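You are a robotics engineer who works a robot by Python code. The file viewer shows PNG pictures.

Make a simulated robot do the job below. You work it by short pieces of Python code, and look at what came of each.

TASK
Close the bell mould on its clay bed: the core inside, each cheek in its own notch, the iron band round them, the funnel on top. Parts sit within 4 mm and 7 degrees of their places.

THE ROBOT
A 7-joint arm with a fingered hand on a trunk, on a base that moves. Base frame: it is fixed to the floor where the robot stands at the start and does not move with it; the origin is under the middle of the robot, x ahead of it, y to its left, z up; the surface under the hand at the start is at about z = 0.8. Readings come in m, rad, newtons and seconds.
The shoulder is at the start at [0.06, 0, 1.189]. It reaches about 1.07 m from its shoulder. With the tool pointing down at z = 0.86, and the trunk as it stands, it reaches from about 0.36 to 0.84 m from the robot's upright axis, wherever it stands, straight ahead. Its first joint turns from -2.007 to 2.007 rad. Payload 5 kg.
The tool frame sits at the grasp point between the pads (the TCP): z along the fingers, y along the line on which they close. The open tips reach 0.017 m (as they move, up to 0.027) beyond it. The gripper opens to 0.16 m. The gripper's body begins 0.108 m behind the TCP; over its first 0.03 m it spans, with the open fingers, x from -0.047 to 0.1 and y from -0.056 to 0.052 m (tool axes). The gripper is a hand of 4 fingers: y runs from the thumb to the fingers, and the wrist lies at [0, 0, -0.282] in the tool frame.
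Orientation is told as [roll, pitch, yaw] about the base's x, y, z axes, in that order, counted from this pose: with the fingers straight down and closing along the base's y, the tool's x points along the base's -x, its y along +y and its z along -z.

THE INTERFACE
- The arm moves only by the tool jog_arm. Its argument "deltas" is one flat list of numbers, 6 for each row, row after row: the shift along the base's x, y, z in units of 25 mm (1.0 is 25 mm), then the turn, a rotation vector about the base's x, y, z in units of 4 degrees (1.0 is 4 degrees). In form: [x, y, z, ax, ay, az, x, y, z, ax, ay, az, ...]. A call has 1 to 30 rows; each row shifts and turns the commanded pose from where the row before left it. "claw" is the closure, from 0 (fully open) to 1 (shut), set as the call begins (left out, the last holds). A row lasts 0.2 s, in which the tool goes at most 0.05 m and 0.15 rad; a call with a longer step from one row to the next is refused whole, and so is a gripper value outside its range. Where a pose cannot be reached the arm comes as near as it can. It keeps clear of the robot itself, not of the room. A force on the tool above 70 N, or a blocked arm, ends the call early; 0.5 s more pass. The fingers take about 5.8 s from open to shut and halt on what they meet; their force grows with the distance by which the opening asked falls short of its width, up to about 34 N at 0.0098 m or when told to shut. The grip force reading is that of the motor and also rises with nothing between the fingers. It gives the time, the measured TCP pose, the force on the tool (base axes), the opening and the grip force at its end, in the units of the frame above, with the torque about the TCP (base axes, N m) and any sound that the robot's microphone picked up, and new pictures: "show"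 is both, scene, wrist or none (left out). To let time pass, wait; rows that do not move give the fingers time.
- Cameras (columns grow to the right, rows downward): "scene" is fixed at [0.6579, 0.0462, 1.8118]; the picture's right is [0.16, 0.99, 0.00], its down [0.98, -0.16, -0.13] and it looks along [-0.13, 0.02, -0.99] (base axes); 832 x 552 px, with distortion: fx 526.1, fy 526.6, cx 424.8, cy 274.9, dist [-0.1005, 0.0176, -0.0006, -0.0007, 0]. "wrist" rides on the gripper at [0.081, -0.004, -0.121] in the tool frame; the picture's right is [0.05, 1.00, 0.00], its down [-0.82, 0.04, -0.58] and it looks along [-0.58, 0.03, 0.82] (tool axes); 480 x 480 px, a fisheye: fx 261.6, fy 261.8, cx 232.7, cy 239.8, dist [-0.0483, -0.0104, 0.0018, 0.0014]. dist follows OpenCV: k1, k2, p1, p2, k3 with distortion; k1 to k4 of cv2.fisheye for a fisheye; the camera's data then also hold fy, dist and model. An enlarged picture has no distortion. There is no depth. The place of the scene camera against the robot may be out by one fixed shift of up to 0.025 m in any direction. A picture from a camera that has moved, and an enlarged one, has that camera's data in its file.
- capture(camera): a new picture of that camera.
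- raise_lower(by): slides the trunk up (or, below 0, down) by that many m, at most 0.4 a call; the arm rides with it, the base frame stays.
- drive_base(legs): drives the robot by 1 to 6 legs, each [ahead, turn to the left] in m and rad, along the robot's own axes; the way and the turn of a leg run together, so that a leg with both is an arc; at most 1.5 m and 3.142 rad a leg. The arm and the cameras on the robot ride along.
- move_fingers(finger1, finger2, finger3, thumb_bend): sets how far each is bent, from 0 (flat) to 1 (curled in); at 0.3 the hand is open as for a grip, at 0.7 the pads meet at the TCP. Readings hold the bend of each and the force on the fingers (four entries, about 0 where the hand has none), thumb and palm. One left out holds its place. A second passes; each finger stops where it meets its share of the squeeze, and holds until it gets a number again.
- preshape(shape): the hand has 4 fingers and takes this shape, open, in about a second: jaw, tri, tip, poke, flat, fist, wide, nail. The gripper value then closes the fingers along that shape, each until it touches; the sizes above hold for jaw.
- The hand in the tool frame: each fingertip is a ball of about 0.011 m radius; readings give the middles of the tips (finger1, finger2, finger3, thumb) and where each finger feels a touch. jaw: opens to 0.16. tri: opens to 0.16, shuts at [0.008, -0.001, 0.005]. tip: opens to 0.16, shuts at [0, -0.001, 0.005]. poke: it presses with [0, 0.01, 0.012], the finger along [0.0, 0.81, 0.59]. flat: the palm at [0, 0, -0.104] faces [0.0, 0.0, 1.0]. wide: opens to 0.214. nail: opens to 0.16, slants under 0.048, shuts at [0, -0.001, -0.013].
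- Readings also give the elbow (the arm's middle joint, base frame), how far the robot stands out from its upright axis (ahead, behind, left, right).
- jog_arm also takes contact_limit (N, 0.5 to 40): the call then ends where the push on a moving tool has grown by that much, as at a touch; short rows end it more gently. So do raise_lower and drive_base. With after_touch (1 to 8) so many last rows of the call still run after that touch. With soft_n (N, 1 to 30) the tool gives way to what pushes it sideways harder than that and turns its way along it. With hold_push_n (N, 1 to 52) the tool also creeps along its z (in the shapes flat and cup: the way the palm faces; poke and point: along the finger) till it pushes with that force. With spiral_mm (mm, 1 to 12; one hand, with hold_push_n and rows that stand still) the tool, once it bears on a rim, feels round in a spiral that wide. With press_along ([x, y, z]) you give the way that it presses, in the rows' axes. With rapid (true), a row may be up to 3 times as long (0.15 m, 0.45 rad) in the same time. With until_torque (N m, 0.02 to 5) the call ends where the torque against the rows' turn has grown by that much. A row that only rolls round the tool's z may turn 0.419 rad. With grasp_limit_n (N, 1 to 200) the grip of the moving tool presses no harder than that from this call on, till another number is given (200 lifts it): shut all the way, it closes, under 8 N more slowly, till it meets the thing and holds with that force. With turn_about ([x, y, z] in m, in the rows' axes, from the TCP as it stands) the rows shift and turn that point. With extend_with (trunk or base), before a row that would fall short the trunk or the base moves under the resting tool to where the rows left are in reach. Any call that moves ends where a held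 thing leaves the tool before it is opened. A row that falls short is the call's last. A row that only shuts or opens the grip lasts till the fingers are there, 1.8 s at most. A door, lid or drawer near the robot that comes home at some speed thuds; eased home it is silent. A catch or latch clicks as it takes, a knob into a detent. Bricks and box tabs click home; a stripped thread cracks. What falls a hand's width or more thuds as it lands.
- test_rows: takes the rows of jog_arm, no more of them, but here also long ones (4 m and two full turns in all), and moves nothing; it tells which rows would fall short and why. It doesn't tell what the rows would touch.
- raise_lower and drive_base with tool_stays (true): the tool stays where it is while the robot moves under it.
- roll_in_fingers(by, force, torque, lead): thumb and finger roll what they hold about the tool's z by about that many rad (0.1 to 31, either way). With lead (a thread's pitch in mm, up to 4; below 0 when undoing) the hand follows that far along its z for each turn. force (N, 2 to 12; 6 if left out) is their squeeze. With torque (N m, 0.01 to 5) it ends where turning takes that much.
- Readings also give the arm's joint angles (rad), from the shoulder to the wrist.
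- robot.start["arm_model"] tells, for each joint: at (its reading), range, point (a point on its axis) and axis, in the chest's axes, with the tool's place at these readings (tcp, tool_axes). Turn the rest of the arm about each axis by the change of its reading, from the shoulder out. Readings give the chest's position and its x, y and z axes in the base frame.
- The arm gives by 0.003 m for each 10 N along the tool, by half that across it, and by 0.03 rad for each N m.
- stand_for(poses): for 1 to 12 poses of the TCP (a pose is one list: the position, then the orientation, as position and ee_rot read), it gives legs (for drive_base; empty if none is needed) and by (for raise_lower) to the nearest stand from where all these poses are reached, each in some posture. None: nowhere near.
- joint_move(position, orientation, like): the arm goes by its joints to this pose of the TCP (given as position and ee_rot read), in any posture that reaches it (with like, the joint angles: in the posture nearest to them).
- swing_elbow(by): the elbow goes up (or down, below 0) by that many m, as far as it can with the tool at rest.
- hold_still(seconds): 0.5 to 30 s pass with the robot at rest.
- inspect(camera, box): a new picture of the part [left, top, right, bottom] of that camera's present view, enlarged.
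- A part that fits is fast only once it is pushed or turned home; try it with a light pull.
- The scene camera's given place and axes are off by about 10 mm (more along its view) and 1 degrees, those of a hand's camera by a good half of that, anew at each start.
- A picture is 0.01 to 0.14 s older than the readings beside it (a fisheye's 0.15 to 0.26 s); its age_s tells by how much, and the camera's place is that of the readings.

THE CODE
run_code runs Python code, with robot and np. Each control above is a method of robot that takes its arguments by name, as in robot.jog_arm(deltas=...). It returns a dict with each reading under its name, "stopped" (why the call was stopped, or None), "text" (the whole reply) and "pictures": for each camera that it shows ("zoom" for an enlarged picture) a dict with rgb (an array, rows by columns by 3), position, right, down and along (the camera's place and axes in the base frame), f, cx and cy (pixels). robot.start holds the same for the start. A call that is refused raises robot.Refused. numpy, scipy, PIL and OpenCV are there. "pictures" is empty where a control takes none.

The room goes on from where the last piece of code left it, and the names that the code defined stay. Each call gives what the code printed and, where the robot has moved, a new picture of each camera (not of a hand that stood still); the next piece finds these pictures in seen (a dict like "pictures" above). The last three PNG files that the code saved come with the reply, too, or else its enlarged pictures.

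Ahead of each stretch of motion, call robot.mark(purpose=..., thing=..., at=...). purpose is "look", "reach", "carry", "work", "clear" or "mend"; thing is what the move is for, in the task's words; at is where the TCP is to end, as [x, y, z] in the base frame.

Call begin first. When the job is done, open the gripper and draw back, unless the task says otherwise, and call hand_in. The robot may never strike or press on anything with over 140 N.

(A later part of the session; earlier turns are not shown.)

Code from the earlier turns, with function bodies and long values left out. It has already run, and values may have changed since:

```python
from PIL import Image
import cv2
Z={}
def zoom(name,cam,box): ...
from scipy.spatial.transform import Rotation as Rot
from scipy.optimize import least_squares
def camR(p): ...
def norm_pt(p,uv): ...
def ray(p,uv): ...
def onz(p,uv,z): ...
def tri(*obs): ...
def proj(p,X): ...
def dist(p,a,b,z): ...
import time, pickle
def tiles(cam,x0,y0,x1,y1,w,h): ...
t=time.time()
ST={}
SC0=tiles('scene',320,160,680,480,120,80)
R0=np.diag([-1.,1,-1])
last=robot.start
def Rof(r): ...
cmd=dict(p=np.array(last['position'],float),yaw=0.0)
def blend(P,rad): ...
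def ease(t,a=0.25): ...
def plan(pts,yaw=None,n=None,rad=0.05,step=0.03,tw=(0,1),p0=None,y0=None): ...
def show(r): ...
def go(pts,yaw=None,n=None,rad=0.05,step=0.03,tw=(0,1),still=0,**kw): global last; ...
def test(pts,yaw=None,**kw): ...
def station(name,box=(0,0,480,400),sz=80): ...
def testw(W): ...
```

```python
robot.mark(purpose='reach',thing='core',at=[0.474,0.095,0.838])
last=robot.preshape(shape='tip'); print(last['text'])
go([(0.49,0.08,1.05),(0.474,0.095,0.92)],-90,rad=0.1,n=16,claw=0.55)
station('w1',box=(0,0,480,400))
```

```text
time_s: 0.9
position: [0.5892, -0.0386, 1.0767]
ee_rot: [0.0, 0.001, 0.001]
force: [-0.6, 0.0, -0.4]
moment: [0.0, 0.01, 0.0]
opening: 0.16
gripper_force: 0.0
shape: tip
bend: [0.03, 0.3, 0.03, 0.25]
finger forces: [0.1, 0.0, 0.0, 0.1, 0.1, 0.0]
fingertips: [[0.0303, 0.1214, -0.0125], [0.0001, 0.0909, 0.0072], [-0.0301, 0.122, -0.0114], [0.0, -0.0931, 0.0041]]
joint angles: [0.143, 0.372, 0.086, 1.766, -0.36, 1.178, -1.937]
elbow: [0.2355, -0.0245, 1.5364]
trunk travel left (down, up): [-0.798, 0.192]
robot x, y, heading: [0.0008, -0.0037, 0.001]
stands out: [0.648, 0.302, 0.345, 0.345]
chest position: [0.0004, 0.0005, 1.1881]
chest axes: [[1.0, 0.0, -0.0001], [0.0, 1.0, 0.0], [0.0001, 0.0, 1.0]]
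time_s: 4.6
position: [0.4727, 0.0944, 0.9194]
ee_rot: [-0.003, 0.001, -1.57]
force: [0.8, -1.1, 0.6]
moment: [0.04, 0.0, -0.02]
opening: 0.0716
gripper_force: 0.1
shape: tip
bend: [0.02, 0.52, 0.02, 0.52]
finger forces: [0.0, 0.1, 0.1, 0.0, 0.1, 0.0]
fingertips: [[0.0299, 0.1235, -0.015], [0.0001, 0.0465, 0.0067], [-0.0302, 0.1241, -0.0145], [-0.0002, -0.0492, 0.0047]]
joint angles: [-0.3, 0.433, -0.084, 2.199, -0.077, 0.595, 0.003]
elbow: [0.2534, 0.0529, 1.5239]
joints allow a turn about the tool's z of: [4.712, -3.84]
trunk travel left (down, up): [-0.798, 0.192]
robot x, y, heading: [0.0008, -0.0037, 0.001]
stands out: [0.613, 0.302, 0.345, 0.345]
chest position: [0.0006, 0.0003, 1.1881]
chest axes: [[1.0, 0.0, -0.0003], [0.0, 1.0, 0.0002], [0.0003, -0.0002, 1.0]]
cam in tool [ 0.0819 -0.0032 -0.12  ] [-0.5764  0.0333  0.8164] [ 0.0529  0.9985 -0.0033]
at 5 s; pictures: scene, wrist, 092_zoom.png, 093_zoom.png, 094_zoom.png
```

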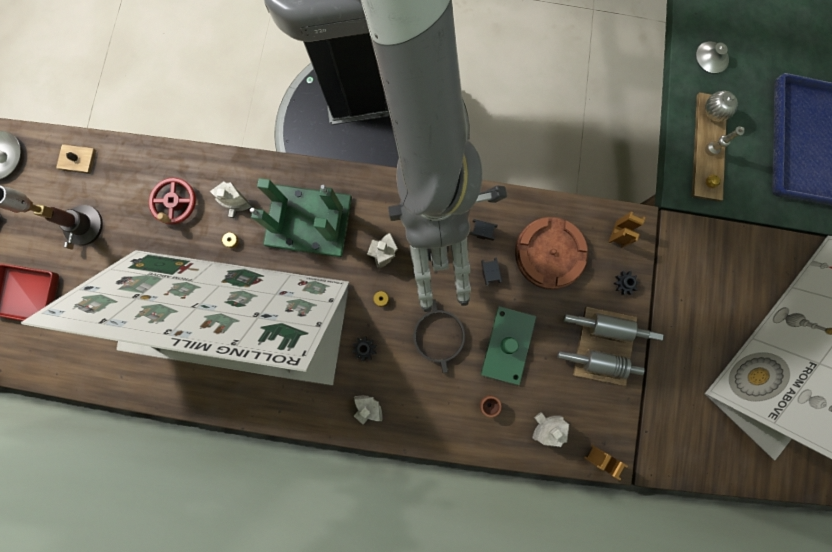

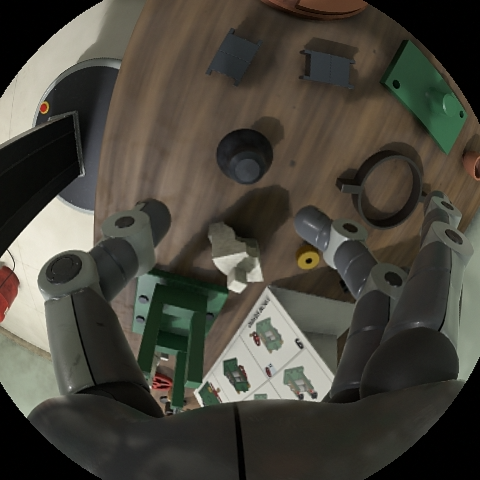

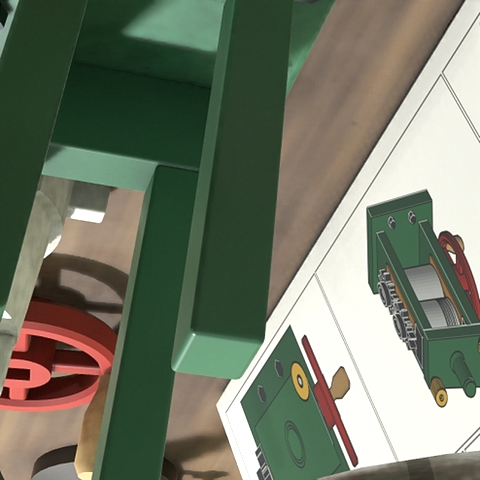

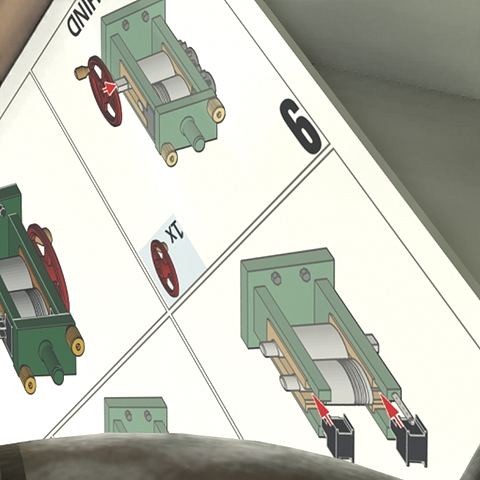

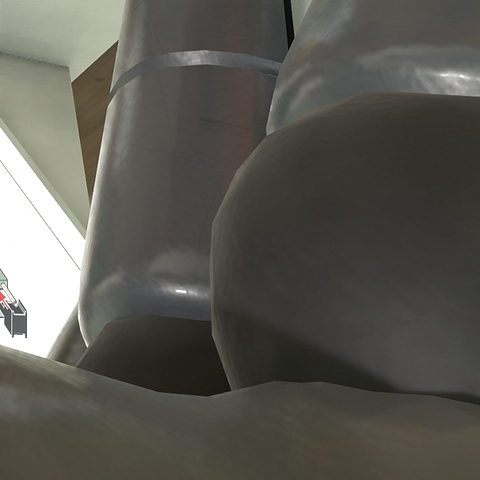

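```python
SC1=tiles('scene',140,160,680,480,120,80)
Z['s1']=seen['scene']
CAL=dict(w=np.zeros(6),s=np.zeros(6),zt=0.8)
def is_scene(p): return p['position'][2]>1.7
def cor(p,cal=None):
    cal=CAL if cal is None else cal
    d=cal['s'] if is_scene(p) else cal['w']
    R=camR(p); q=dict(p); q['position']=np.array(p['position'])+R@d[:3]
    R2=R@Rot.from_rotvec(d[3:]).as_matrix()
    q['right'],q['down'],q['along']=R2.T
    return q
def ortho(T,x0,x1,y0,y1,z,res,cal=None):
    xs=np.arange(x0,x1,res);ys=np.arange(y0,y1,res)
    G=np.stack(list(np.meshgrid(xs,ys,indexing='ij'))+[np.full((len(xs),len(ys)),z)],-1)
    out=np.zeros(G.shape,np.float32);best=np.zeros(G.shape[:2])
    for t in T:
        q=cor(t,cal);c=(G-q['position'])@camR(q)
        u=c[...,0]/c[...,2]*q['f']+q['cx'];v=c[...,1]/c[...,2]*q['f']+q['cy']
        h,w=t['rgb'].shape[:2]
        m=np.minimum(np.minimum(u,w-1-u),np.minimum(v,h-1-v));m[c[...,2]<=0]=-1
        sc=np.where(m>2,q['f']*(1+np.minimum(m,60)/200),0)
        k=sc>best
        if not k.any(): continue
        im=cv2.remap(cv2.GaussianBlur(t['rgb'],(0,0),0.8).astype(np.float32),u.astype(np.float32),v.astype(np.float32),cv2.INTER_LINEAR)
        out[k]=im[k];best[k]=sc[k]
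    return out,best>0
def sv(name,im): Image.fromarray(np.clip(im,0,255).astype(np.uint8)).save(name+'.png')
B=(0.3,0.85,-0.2,0.45)
for n,T in dict(s1=SC1,w0=ST['w0']['tiles'],w1=ST['w1']['tiles']).items():
    o,m=ortho(T,*B,0.8,0.0006); sv('o_'+n,o*1.4)
```

```text
at 5 s; pictures: o_s1.png, o_w0.png, o_w1.png
```

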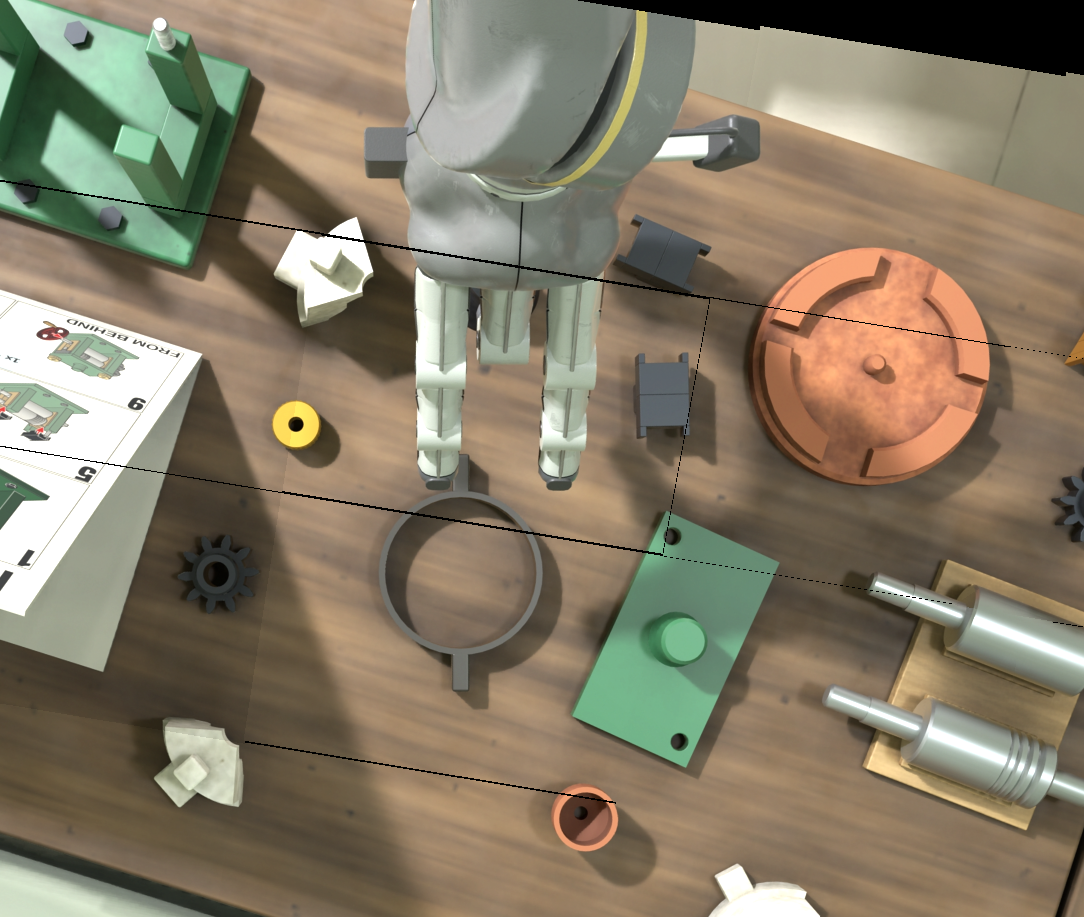

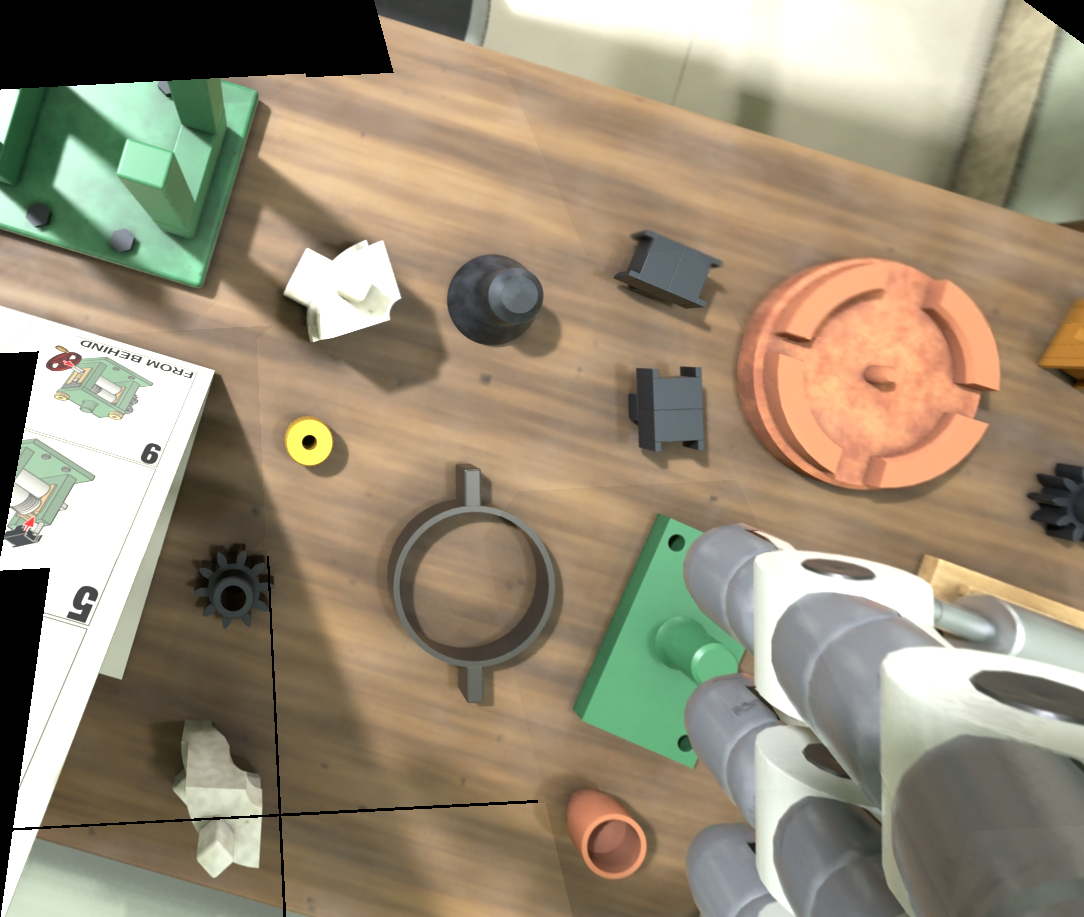

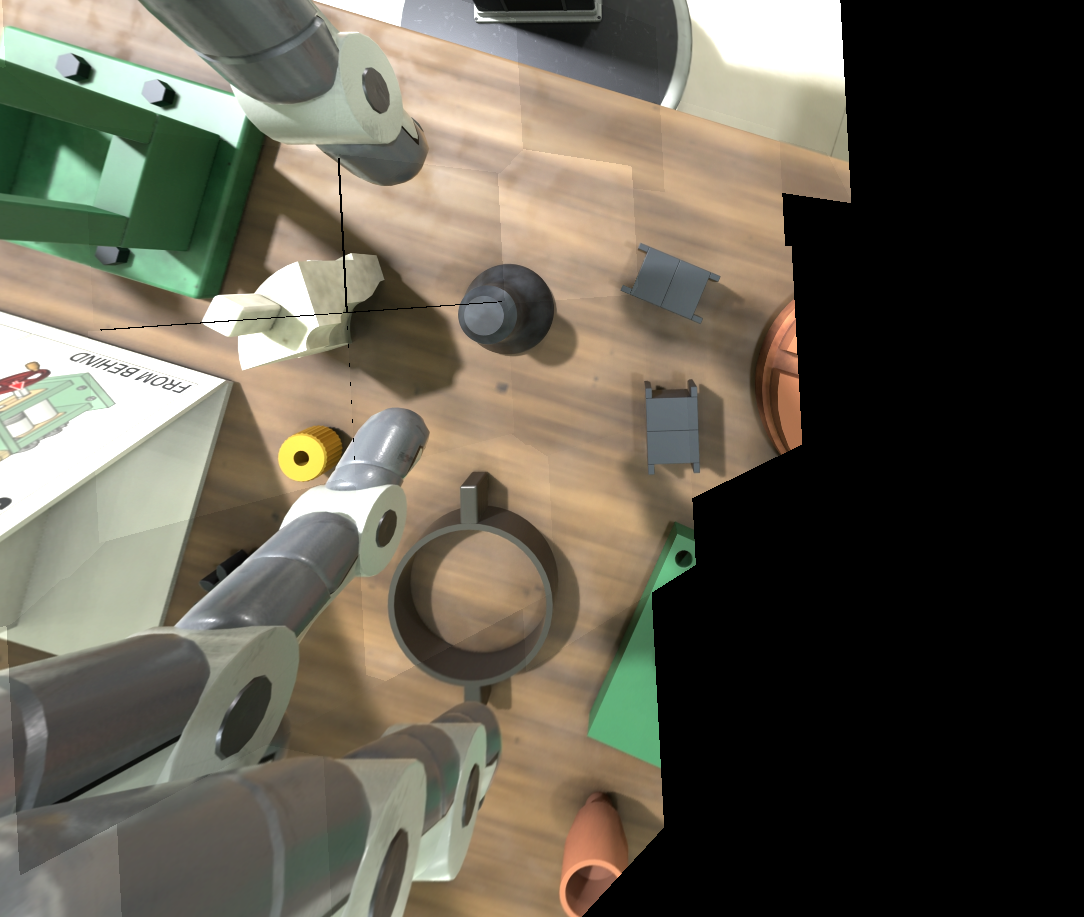

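```python
def woodmask(rgb):
    f=cv2.GaussianBlur(rgb,(0,0),2).astype(np.float32)+1
    a=f[...,0]/f[...,1];b=f[...,1]/f[...,2]
    return ((a>1.07)&(a<1.42)&(b>1.10)&(b<1.62)&(f[...,0]>35)&(f[...,0]<240)).astype(np.uint8)
def feat(T,B,z,res,cal=None):
    x0,x1,y0,y1=B
    xs=np.arange(x0,x1,res);ys=np.arange(y0,y1,res)
    out=np.zeros((len(xs),len(ys)),np.float32);W=np.zeros_like(out)
    for t in T:
        q=cor(t,cal);h,w=t['rgb'].shape[:2]
        o,d=ray(q,[(0,0),(w,0),(0,h),(w,h)])
        if (d[:,2]>-0.05).all(): continue
        if (d[:,2]>-0.05).any(): i0,i1,j0,j1=0,len(xs),0,len(ys)
        else:
            C=o+d*((z-o[2])/d[:,2])[:,None]
            i0,i1=np.clip([int((C[:,0].min()-x0)/res),int((C[:,0].max()-x0)/res)+1],0,len(xs))
            j0,j1=np.clip([int((C[:,1].min()-y0)/res),int((C[:,1].max()-y0)/res)+1],0,len(ys))
        if i1-i0<10 or j1-j0<10: continue
        G=np.stack(list(np.meshgrid(xs[i0:i1],ys[j0:j1],indexing='ij'))+[np.full((i1-i0,j1-j0),z)],-1)
        c=(G-q['position'])@camR(q);cz=np.maximum(c[...,2],1e-3)
        u=(c[...,0]/cz*q['f']+q['cx']).astype(np.float32);v=(c[...,1]/cz*q['f']+q['cy']).astype(np.float32)
        if '_g' not in t:
            t['_g']=np.log(t['rgb'].astype(np.float32).mean(2)+3)
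            t['_m']=cv2.morphologyEx(cv2.morphologyEx(woodmask(t['rgb']),cv2.MORPH_CLOSE,np.ones((9,9),np.uint8)),cv2.MORPH_OPEN,np.ones((9,9),np.uint8))
        s=max(0.6,0.4*res*q['f']/np.median(cz))
        g=cv2.remap(cv2.GaussianBlur(t['_g'],(0,0),min(s,3)),u,v,cv2.INTER_LINEAR)
        m=cv2.remap(t['_m'],u,v,cv2.INTER_NEAREST); m[c[...,2]<=1e-3]=0
        m=cv2.erode(m,np.ones((5,5),np.uint8)).astype(np.float32)
        nb=lambda s:cv2.GaussianBlur(g*m,(0,0),s)/(cv2.GaussianBlur(m,(0,0),s)+1e-6)
        f=np.clip(nb(0.0005/res)-nb(0.003/res),-0.08,0.08)
        out[i0:i1,j0:j1]+=f*m;W[i0:i1,j0:j1]+=m
    return out/np.maximum(W,1),W>0
def match(Fa,Ma,Fb,Mb,hp,sr,stp,thr=0.6):
    res=[]
    for i in range(hp+sr,Fa.shape[0]-hp-sr,stp):
        for j in range(hp+sr,Fa.shape[1]-hp-sr,stp):
            if Ma[i-hp:i+hp+1,j-hp:j+hp+1].mean()<0.9 or Mb[i-hp:i+hp+1,j-hp:j+hp+1].mean()<0.85: continue
            c=cv2.matchTemplate(Fb[i-hp-sr:i+hp+sr+1,j-hp-sr:j+hp+sr+1],Fa[i-hp:i+hp+1,j-hp:j+hp+1],cv2.TM_CCOEFF_NORMED)
            a,b=np.unravel_index(c.argmax(),c.shape)
            if c[a,b]<thr or min(a,b)<1 or max(a,b)>2*sr-1: continue
            g=np.array([c[a+1,b]-c[a-1,b],c[a,b+1]-c[a,b-1]])/2
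            x=(c[a+1,b+1]+c[a-1,b-1]-c[a+1,b-1]-c[a-1,b+1])/4
            H=-np.array([[c[a+1,b]+c[a-1,b]-2*c[a,b],x],[x,c[a,b+1]+c[a,b-1]-2*c[a,b]]])
            ev,V=np.linalg.eigh(H)
            if ev[0]<=1e-4: continue
            d=np.linalg.solve(H,g)
            if np.abs(d).max()>2: continue
            res.append(((i,j),(i+a-sr+d[0],j+b-sr+d[1]),(V*np.sqrt(ev/(1.03-c[a,b]))).T,c[a,b]))
    return res
VIEWS={'s0':SC0,'s1':SC1,'w0':ST['w0']['tiles'],'w1':ST['w1']['tiles']}
def gather(pairs,B,res,hp,sr,stp,thr=.6):
    F={n:feat(VIEWS[n],B,CAL['zt'],res) for n in {k for p in pairs for k in p}}
    M={}
    for a,b in pairs:
        m=match(*F[a],*F[b],hp,sr,stp,thr)
        if len(m)<3: continue
        def dirs(n,ij):
            q=cor(VIEWS[n][0]);X=np.c_[np.array(ij)*res+[B[0],B[2]],np.full(len(ij),CAL['zt'])]
            return (X-q['position'])@camR(q)
        M[a,b]=(dirs(a,[k[0] for k in m]),dirs(b,[k[1] for k in m]),np.array([k[2] for k in m]))
    return M,F
def hit(n,d,cal):
    q=cor(VIEWS[n][0],cal);D=d@camR(q).T;o=q['position']
    return (o+D*((cal['zt']-o[2])/D[:,2])[:,None])[:,:2]
def unpack(x): return dict(w=x[:6],s=x[6:12],zt=x[12])
def solve(M,extra=None):
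    def f(x):
        cal=unpack(x);r=[]
        for (a,b),(da,db,W) in M.items():
            e=np.einsum('nij,nj->ni',W,hit(a,da,cal)-hit(b,db,cal))/0.0003
            n=np.linalg.norm(e,axis=1,keepdims=True)+1e-9
            r.append((e/n*np.sqrt(np.log1p(n*n/fs**2))*fs).ravel())
        r+=[x[:3]/0.005,x[3:6]/0.01,x[6:9]/0.02,x[9:12]/0.02,[(x[12]-0.8)/0.01]]
        if extra: r.append(extra(cal))
        return np.concatenate(r)
    x=np.r_[CAL['w'],CAL['s'],CAL['zt']]
    for fs in (20,5,1.):
        s=least_squares(f,x,x_scale=0.01);x=s.x
    CAL.update(unpack(x));sd=np.sqrt(np.diag(np.linalg.inv(s.jac.T@s.jac)))
    print(CAL,'\nsd',sd)
    for (a,b),(da,db,W) in M.items():
        e=hit(a,da,CAL)-hit(b,db,CAL);print(a,b,len(e),'med',np.median(e,0)*1000,np.median(np.linalg.norm(e,axis=1))*1000)
pairs=[('s0','w0'),('s1','w0'),('s0','w1'),('s1','w1'),('w0','w1')]
B=(0.28,0.92,-0.2,0.5)
M,F=gather(pairs,B,0.0007,22,36,16,.6);solve(M)
M,F=gather(pairs,B,0.0005,22,6,20,.6);solve(M)
M,F=gather(pairs,B,0.0005,22,4,20,.6);solve(M)
sv('f',np.stack([F[k][0] for k in ('s0','w0','w1')],-1)*2000+128)
```

```text
{'w': array([-0.0039,  0.0043,  0.0004, -0.0036,  0.0086,  0.0097]), 's': array([-0.0036,  0.0056,  0.0248, -0.0058,  0.0101, -0.0123]), 'zt': np.float64(0.7982895326938815)} 
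sd [0.0005 0.0026 0.0036 0.0003 0.0033 0.0046 0.0007 0.001  0.0043 0.0008 0.001  0.0056 0.0044]
s0 w0 721 med [0.0382 0.122 ] 0.36386932667695693
s1 w0 574 med [0.0101 0.0099] 0.4110147568371135
s0 w1 283 med [ 0.0312 -0.0879] 0.43853186589229814
s1 w1 135 med [0.0838 0.1834] 0.631685953408166
w0 w1 346 med [-0.0036  0.0124] 0.6184542432395405
{'w': array([-0.004 ,  0.0041,  0.0003, -0.0046,  0.0093,  0.009 ]), 's': array([-0.0035,  0.0025,  0.0245, -0.0088,  0.0099, -0.0135]), 'zt': np.float64(0.7983631986267015)} 
sd [0.0007 0.0026 0.0036 0.0002 0.0043 0.0061 0.0006 0.0008 0.0043 0.0005 0.001  0.0074 0.0044]
s0 w0 1147 med [0.0333 0.1083] 0.24448905163714857
s1 w0 1011 med [-0.0211  0.003 ] 0.26171903704252325
s0 w1 505 med [-0.029 -0.11 ] 0.3768228604805089
s1 w1 351 med [ 0.0111 -0.0158] 0.3570190098369779
w0 w1 578 med [-0.0306 -0.0525] 0.51598375590395
{'w': array([-0.0041,  0.0043,  0.0004, -0.0047,  0.0104,  0.0075]), 's': array([-0.0035,  0.0024,  0.0244, -0.0091,  0.0098, -0.0152]), 'zt': np.float64(0.7983624775519687)} 
sd [0.0007 0.0026 0.0036 0.0002 0.0044 0.0062 0.0006 0.0008 0.0043 0.0005 0.0011 0.0075 0.0044]
s0 w0 1138 med [0.0295 0.1169] 0.24553693520553863
s1 w0 993 med [-0.0221 -0.0097] 0.2554089529265337
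s0 w1 502 med [-0.028  -0.1237] 0.3683530102499665
s1 w1 352 med [ 0.0233 -0.0122] 0.35776115270339426
w0 w1 558 med [-0.0241 -0.0445] 0.4967455752603292
at 5 s; pictures: f.png
```

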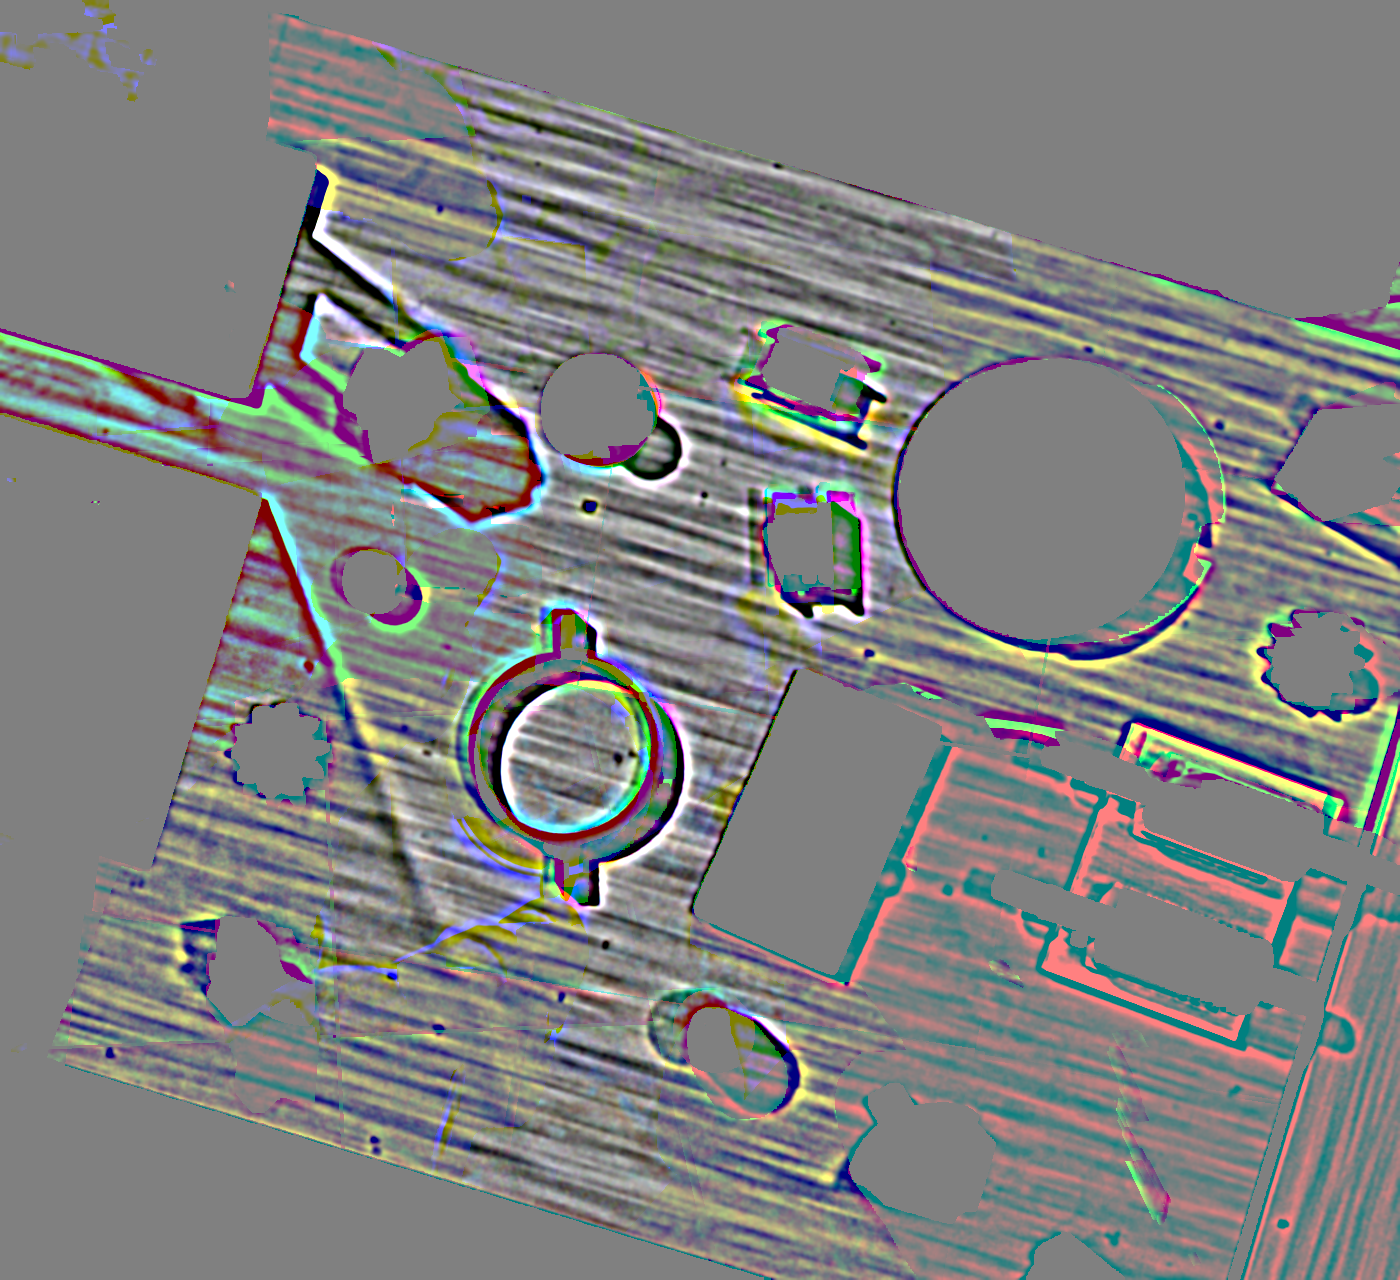

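```python
def circ(c,r,n=72,a0=0,a1=360):
    a=np.radians(np.linspace(a0,a1,n));return np.array(c)+r*np.c_[np.cos(a),np.sin(a),0*a]
def sphere_outline(q,c,r,n=60):
    v=c-q['position'];D=np.linalg.norm(v);v/=D
    e1=np.cross(v,q['down']);e1/=np.linalg.norm(e1);e2=np.cross(v,e1)
    a=np.linspace(0,2*np.pi,n);rr=r*np.sqrt(1-r*r/D/D)
    return c-v*r*r/D+rr*(np.outer(np.cos(a),e1)+np.outer(np.sin(a),e2))
def overlay(name,p,curves,gain=1.0,sc=2,col=(255,0,0),cal=None):
    q=cor(p,cal);im=cv2.resize(np.clip(p['rgb']*gain,0,255).astype(np.uint8),None,fx=sc,fy=sc,interpolation=cv2.INTER_CUBIC)
    for C in curves:
        uv=(proj(q,C)+0.5)*sc-0.5
        cv2.polylines(im,[np.round(uv*16).astype(np.int32)],False,col,1,cv2.LINE_AA,4)
    if name: sv(name,im)
    return im
def tips(r): return np.array(r['position'])+np.array(r['fingertips'])@Rof(r).T
def zq(name,cam,box):
    Z[name]=robot.inspect(camera=cam,box=[int(b) for b in box])['pictures']['zoom'];return Z[name]
zq('w1_th','wrist',[100,185,180,265]);zq('w1_f2','wrist',[285,190,365,270]);zq('w1_core','wrist',[205,116,285,196])
T=tips(last)
for n in ('w1_th','w1_f2'):
    overlay(n,Z[n],[sphere_outline(cor(Z[n]),t,0.011) for t in T],1.5)
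C=lambda n:cor(Z[n])
print(tri((C('ch1'),(610,222)),(C('w_core2'),(269,276))),onz(C('ch1'),(606,254),.8))
c=onz(C('ch1'),(606,254),.8)
overlay('w1_core',Z['w1_core'],[circ(c,0.0275)],2.5)
```

```text
(array([0.485 , 0.0983, 0.8404]), [0.0, 0.0]) [0.4854 0.0985 0.8   ]
at 5 s; pictures: w1_th.png, w1_f2.png, w1_core.png
```

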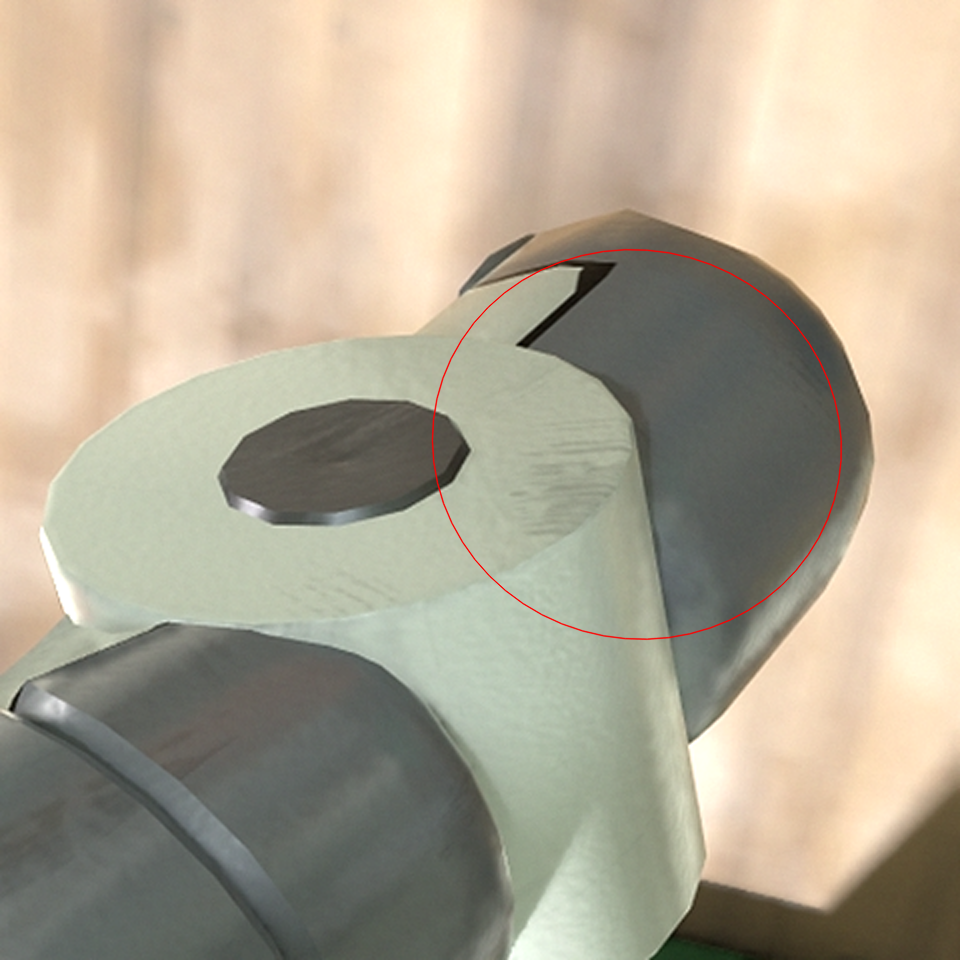

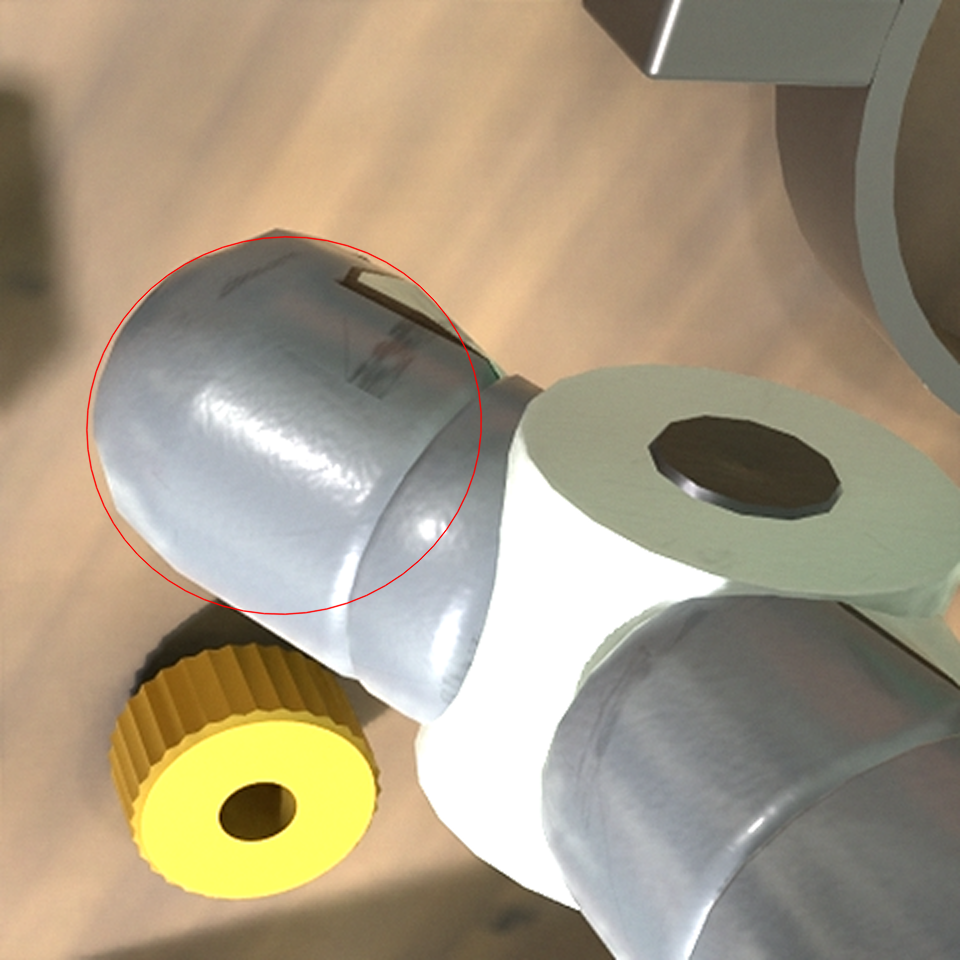

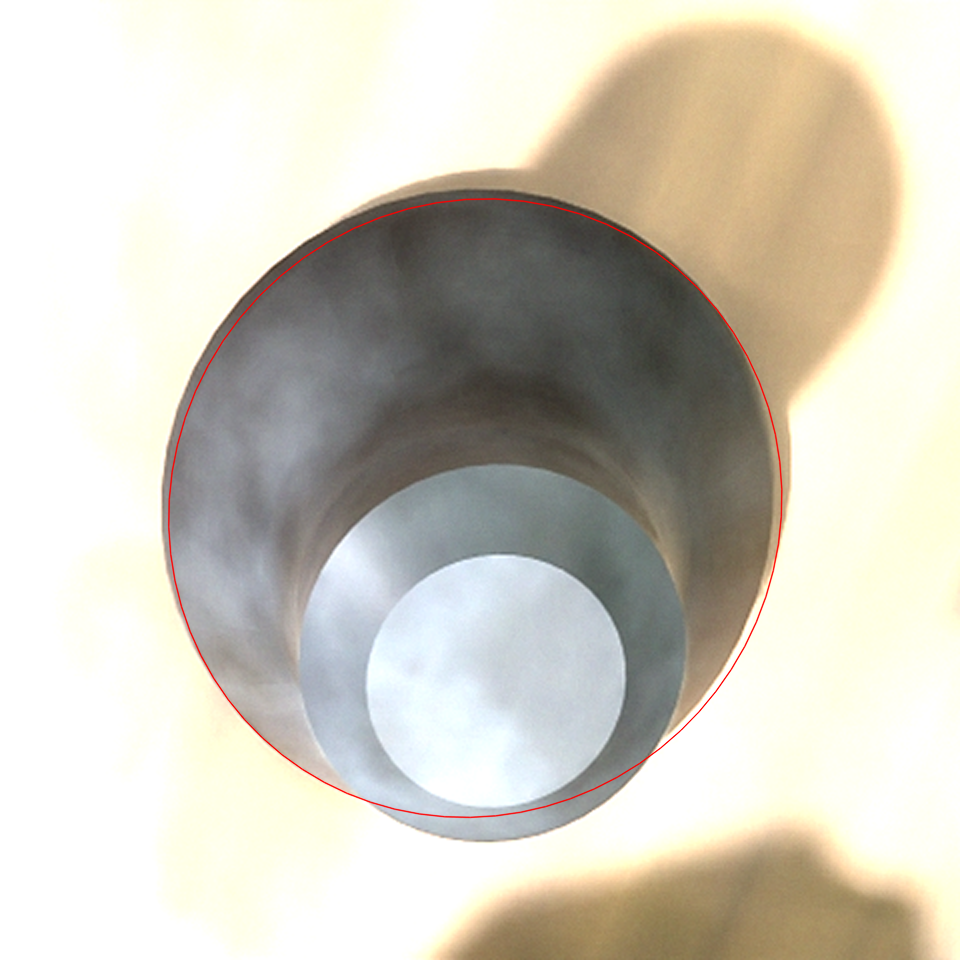

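```python
from scipy.ndimage import map_coordinates, gaussian_filter1d
def edgefit(model,x0,views,srs=(14,8,4,3),free=None,thr=1.2,prior=None,verbose=True):
    # model(x,view_name,cam)-> list of 3D polylines ; x dict
    x=dict(x0);free=list(x) if free is None else free
    Q={n:cor(Z[n]) for n in views}
    G={n:cv2.GaussianBlur(np.sqrt(Z[n]['rgb'].astype(np.float32)*255),(0,0),1.0) for n in views}
    for sr in srs:
        obs={};xv=dict(x)
        for n in views:
            P=[];N=[]
            for Cv in model(x,n,Q[n],xv):
                uv=proj(Q[n],Cv);t=np.gradient(uv,axis=0);t/=np.linalg.norm(t,axis=1,keepdims=True)+1e-12
                P.append(uv);N.append(np.c_[-t[:,1],t[:,0]])
            P=np.concatenate(P);N=np.concatenate(N);s=np.arange(-sr,sr+.01,.5)
            S=P[:,None]+N[:,None]*s[None,:,None];h,w=G[n].shape[:2]
            ok=(S[...,0].min(1)>1)&(S[...,0].max(1)<w-2)&(S[...,1].min(1)>1)&(S[...,1].max(1)<h-2)
            I=np.stack([map_coordinates(G[n][...,k],[S[...,1],S[...,0]],order=1) for k in range(3)],-1)
            g=np.linalg.norm(gaussian_filter1d(I,1.5,axis=1,order=1,mode='nearest'),axis=2)*2/3**.5
            pk=(g[:,1:-1]>=g[:,:-2])&(g[:,1:-1]>=g[:,2:])
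            sc=np.where(pk,np.sqrt(g[:,1:-1])*np.exp(-(s[1:-1]/sr)**2),0)
            k=sc.argmax(1)+1;ii=np.arange(len(k));ok&=(g[ii,k]>thr)&(sc.max(1)>0)
            d=(g[ii,k-1]-g[ii,k+1])/(2*(g[ii,k-1]+g[ii,k+1]-2*g[ii,k])-1e-9)
            obs[n]=(P+N*(s[k]+.5*np.clip(d,-1,1))[:,None],N,ok)
        def res(v,split=False):
            y=dict(x);y.update(zip(free,v));r=[]
            for n in views:
                E,N,ok=obs[n];uv=proj(Q[n],np.concatenate(model(y,n,Q[n],xv)))
                r.append(((uv-E)*N).sum(1)[ok])
            if split: return r
            r.append(np.array([(y[k]-x0[k])/(prior or {}).get(k,10. if k.startswith('a') else 0.02) for k in free]))
            return np.concatenate(r)
        s_=least_squares(res,[x[k] for k in free],loss='cauchy',f_scale=max(0.7,sr/5),x_scale=[1. if k.startswith('a') else .001 for k in free])
        x.update(zip(free,s_.x))
    if verbose:
        print({k:round(float(x[k]),4) for k in free},[(n,len(r),round(float(np.median(np.abs(r))),2) if len(r) else None) for n,r in zip(views,res(s_.x,True))])
    return x
def ovm(name,model,x,views,gain=1.2,sc=1):
    ims=[overlay(None,Z[n],model(x,n,cor(Z[n]),x),gain,sc) for n in views]
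    H=max(i.shape[0] for i in ims)
    sv(name,np.concatenate([np.pad(i,((0,H-i.shape[0]),(0,0),(0,0))) for i in ims],1))
def tiltR(x): return Rot.from_rotvec(np.radians([x.get('ax',0),x.get('ay',0),0])).as_matrix()
def core_m(x,n,q,xv):
    o=np.array([x['x'],x['y'],x['z']]);R=tiltR(x)
    return [o+circ([0,0,x['h'+k]],x['r'+k])@R.T for k in '012']
core=edgefit(core_m,dict(x=.485,y=.0985,z=CAL['zt'],h0=0.001,r0=.0275,h1=.036,r1=.0155,h2=.042,r2=.01),['ch1','w_core2','w1_core'],free=['x','y','h0','r0','h1','r1','h2','r2'])
ovm('ov',core_m,core,['ch1','w_core2','w1_core'],1.8)
zq('w1_ch1','wrist',[198,216,278,296]);sv('w1_ch1',cv2.resize(Z['w1_ch1']['rgb'],None,fx=2,fy=2,interpolation=cv2.INTER_CUBIC))
zq('w1_band','wrist',[332,142,428,238]);zq('w1_fun','wrist',[450,140,480,190]);
sv('w1_fun',np.concatenate([Z['w1_band']['rgb'],Z['w1_fun']['rgb']],1))
zq('s1_ch1','scene',[350,222,420,278]);zq('s1_ch4','scene',[195,170,265,228]);zq('s1_mill','scene',[140,160,360,280]);zq('w1_mill','wrist',[120,260,240,420]);
```

```text
{'x': 0.4848, 'y': 0.0986, 'h0': -0.0002, 'r0': 0.0277, 'h1': 0.036, 'r1': 0.0153, 'h2': 0.0411, 'r2': 0.0101} [('ch1', 205, 0.53), ('w_core2', 205, 0.21), ('w1_core', 212, 0.14)]
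at 5 s; pictures: ov.png, w1_ch1.png, w1_fun.png
```

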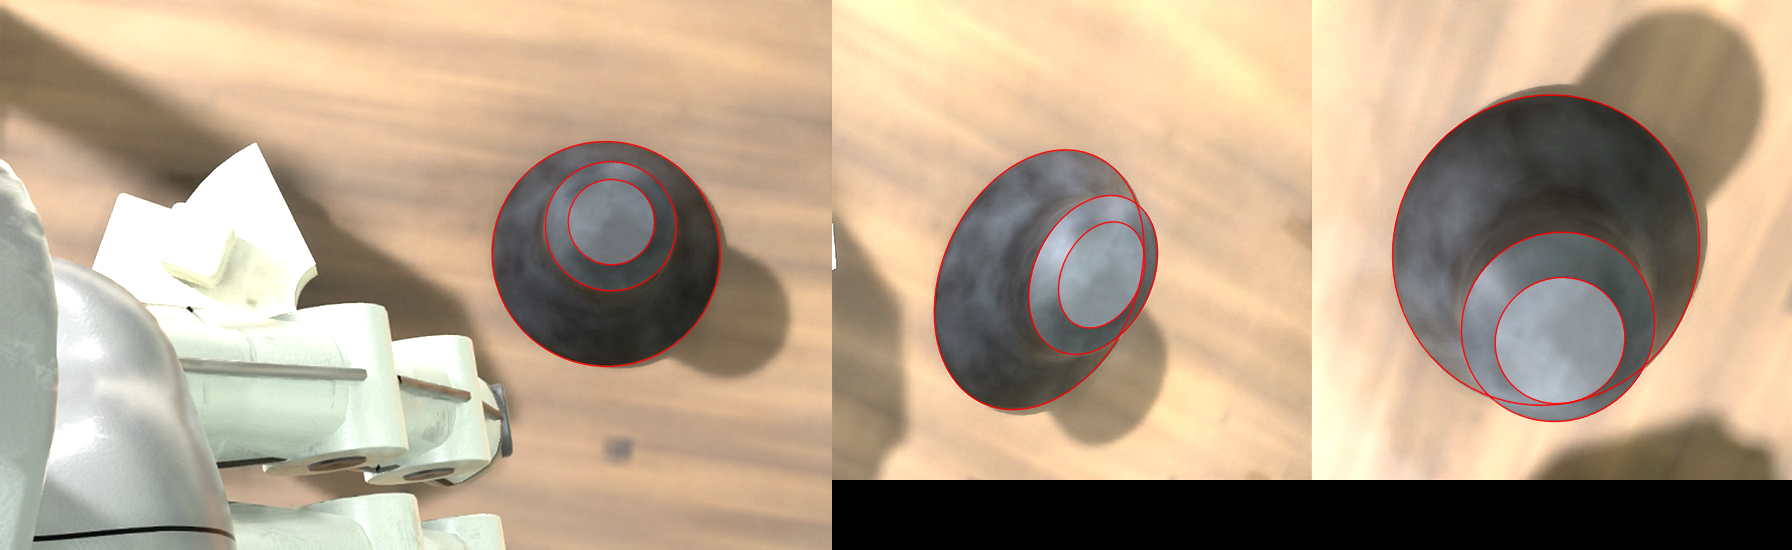

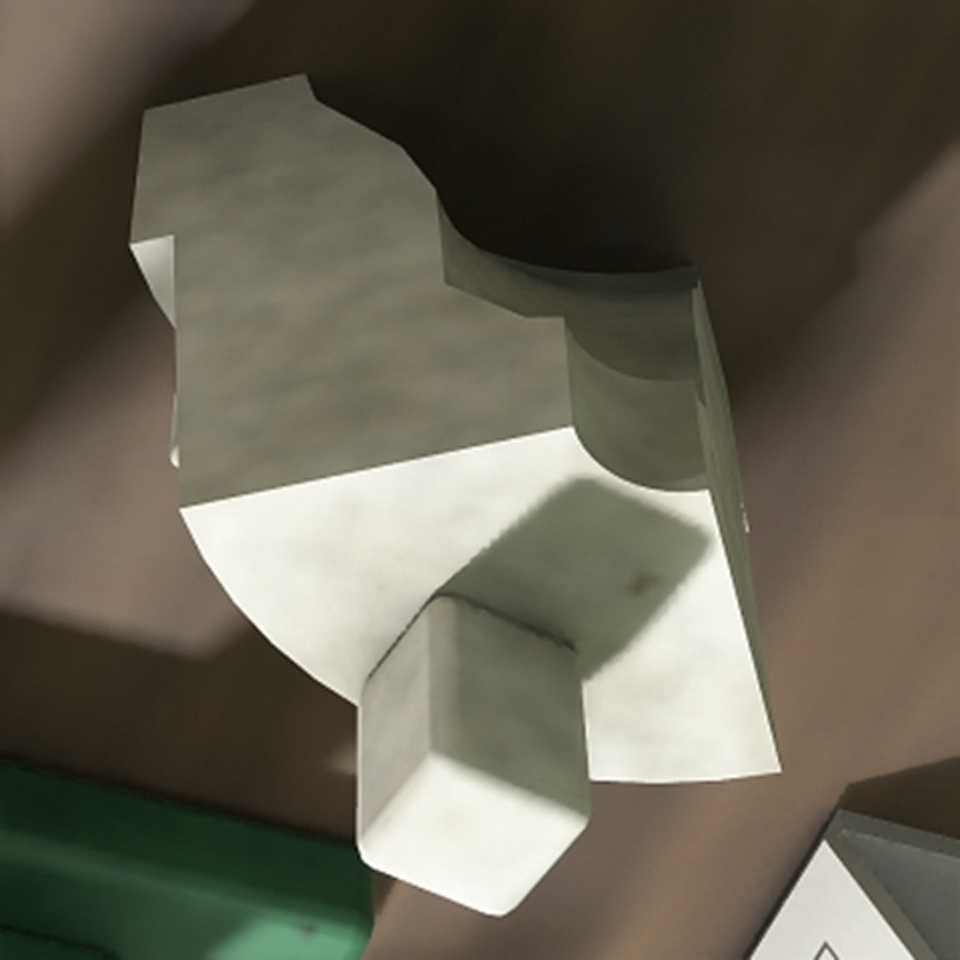

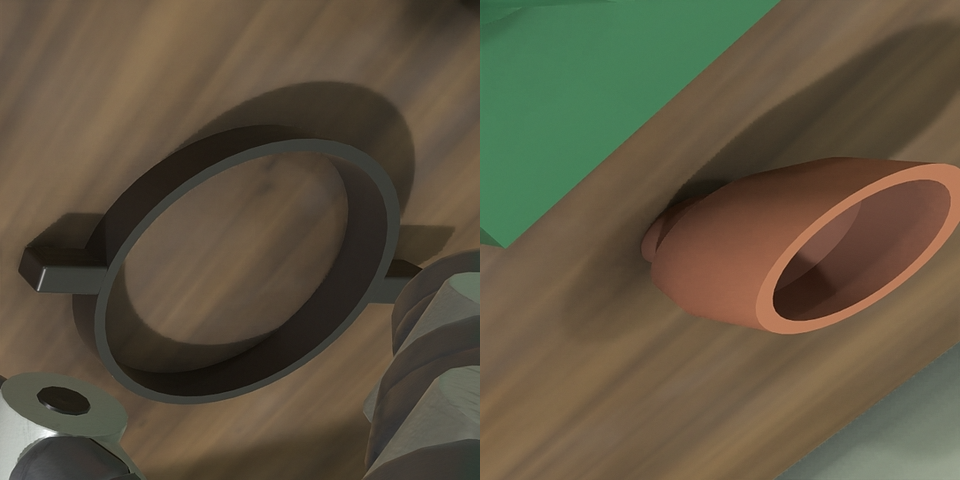

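```python
def seg(a,b,n=10,m=0.12):
    t=np.linspace(m,1-m,n)[:,None];return np.array(a)*(1-t)+np.array(b)*t
def Rz(a): return Rot.from_euler('z',a,degrees=True).as_matrix()
def bed_m(x,n,q,xv):
    o=np.array([x['x'],x['y'],x['z']]);out=[];h=x['hr']
    for k in range(4):
        w0=x['w%d'%k]/2;w1=x['w%d'%((k+1)%4)]/2;R=Rz(x['a']+90*k)
        for r in (x['ri'],x['ro']):
            out.append(circ([0,0,h],r,24,np.degrees(np.arcsin(w0/r))+2,88-np.degrees(np.arcsin(w1/r)))@R.T)
        for s in (-1,1):
            out.append(seg([np.sqrt(x['ri']**2-w0**2),s*w0,h],[np.sqrt(x['ro']**2-w0**2),s*w0,h])@R.T)
    if x.get('pin',1): out.append(circ([0,0,x['hp']],x['rp'],24))
    return [o+c for c in out]
pin=tri((C('bed'),(421,268)),(C('w_bed'),(171,306)));print(pin)
print('rim',tri((C('bed'),(617,267)),(C('w_bed'),(249,325))),tri((C('bed'),(493,91)),(C('w_bed'),(286,210))))
print('floor',tri((C('bed'),(558,267)),(C('w_bed'),(221,319))))
bed0=dict(x=pin[0][0],y=pin[0][1],z=CAL['zt'],a=-18.7,hr=.021,ri=.050,ro=.064,w0=.0266,w1=.0197,w2=.034,w3=.0127,hp=pin[0][2]-CAL['zt'],rp=.0038)
bed=edgefit(bed_m,bed0,['bed','w_bed'],free=[k for k in bed0 if k!='z'],srs=(8,5,3,3))
ovm('ov',bed_m,bed,['bed','w_bed'],1.1)
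print('ch1 top corner',tri((C('ch1'),(256,143)),(C('w_core'),(174,193)),(C('w1_ch1'),(90.5,254))))
print('ch1 inner corner',tri((C('ch1'),(315,263)),(C('w_core'),(182,302)),(C('w1_ch1'),(286,213))))
print('ch1 other corner',tri((C('w_core'),(68,363)),(C('w1_ch1'),(390,385))))
print('ch1 ledge',tri((C('w_core'),(149,191)),(C('w1_ch1'),(65,122))))
print('ch1 knob',tri((C('ch1'),(194,239)),(C('w_core'),(123,269)),(C('w1_ch1'),(236,418))))
print('ch1 key',tri((C('ch1'),(121,194)),(C('w_core'),(64,201)),(C('w1_ch1'),(85,231))))
sv('a',np.concatenate([Z['s1_ch1']['rgb'],Z['s1_ch4']['rgb']],1));sv('b',np.concatenate([Z['s1_mill']['rgb'],np.pad(Z['w1_mill']['rgb'],((0,70),(0,0),(0,0)))],1))
```

```text
(array([0.5292, 0.3184, 0.8228]), [0.0002, 0.0002])
rim (array([0.5379, 0.3822, 0.8221]), [0.0005, 0.0005]) (array([0.4755, 0.3512, 0.8265]), [0.0001, 0.0001])
floor (array([0.5351, 0.3643, 0.8179]), [0.0, 0.0])
code15:10: RuntimeWarning: invalid value encountered in arcsin
  out.append(circ([0,0,h],r,24,np.degrees(np.arcsin(w0/r))+2,88-np.degrees(np.arcsin(w1/r)))@R.T)
code15:12: RuntimeWarning: invalid value encountered in sqrt
  out.append(seg([np.sqrt(x['ri']**2-w0**2),s*w0,h],[np.sqrt(x['ro']**2-w0**2),s*w0,h])@R.T)
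{'x': 0.5297, 'y': 0.3176, 'a': -16.7636, 'hr': 0.0261, 'ri': 0.0499, 'ro': 0.0645, 'w0': 0.0269, 'w1': 0.0199, 'w2': 0.034, 'w3': 0.0128, 'hp': 0.0279, 'rp': 0.0036} [('bed', 267, 0.11), ('w_bed', 275, 0.1)]
ch1 top corner (array([0.4583, 0.0201, 0.8588]), [0.0001, 0.0001, 0.0001])
ch1 inner corner (array([0.488 , 0.0293, 0.8587]), [0.0001, 0.0001, 0.0])
ch1 other corner (array([ 0.5093, -0.0112,  0.8535]), [0.0002, 0.0002])
ch1 ledge (array([0.452 , 0.0177, 0.8198]), [0.0002, 0.0002])
ch1 knob (array([0.4815, 0.0031, 0.8761]), [0.0005, 0.0004, 0.0001])
ch1 key (array([ 0.4554, -0.0149,  0.8098]), [0.0002, 0.0002, 0.0003])
at 5 s; pictures: ov.png, a.png, b.png
```

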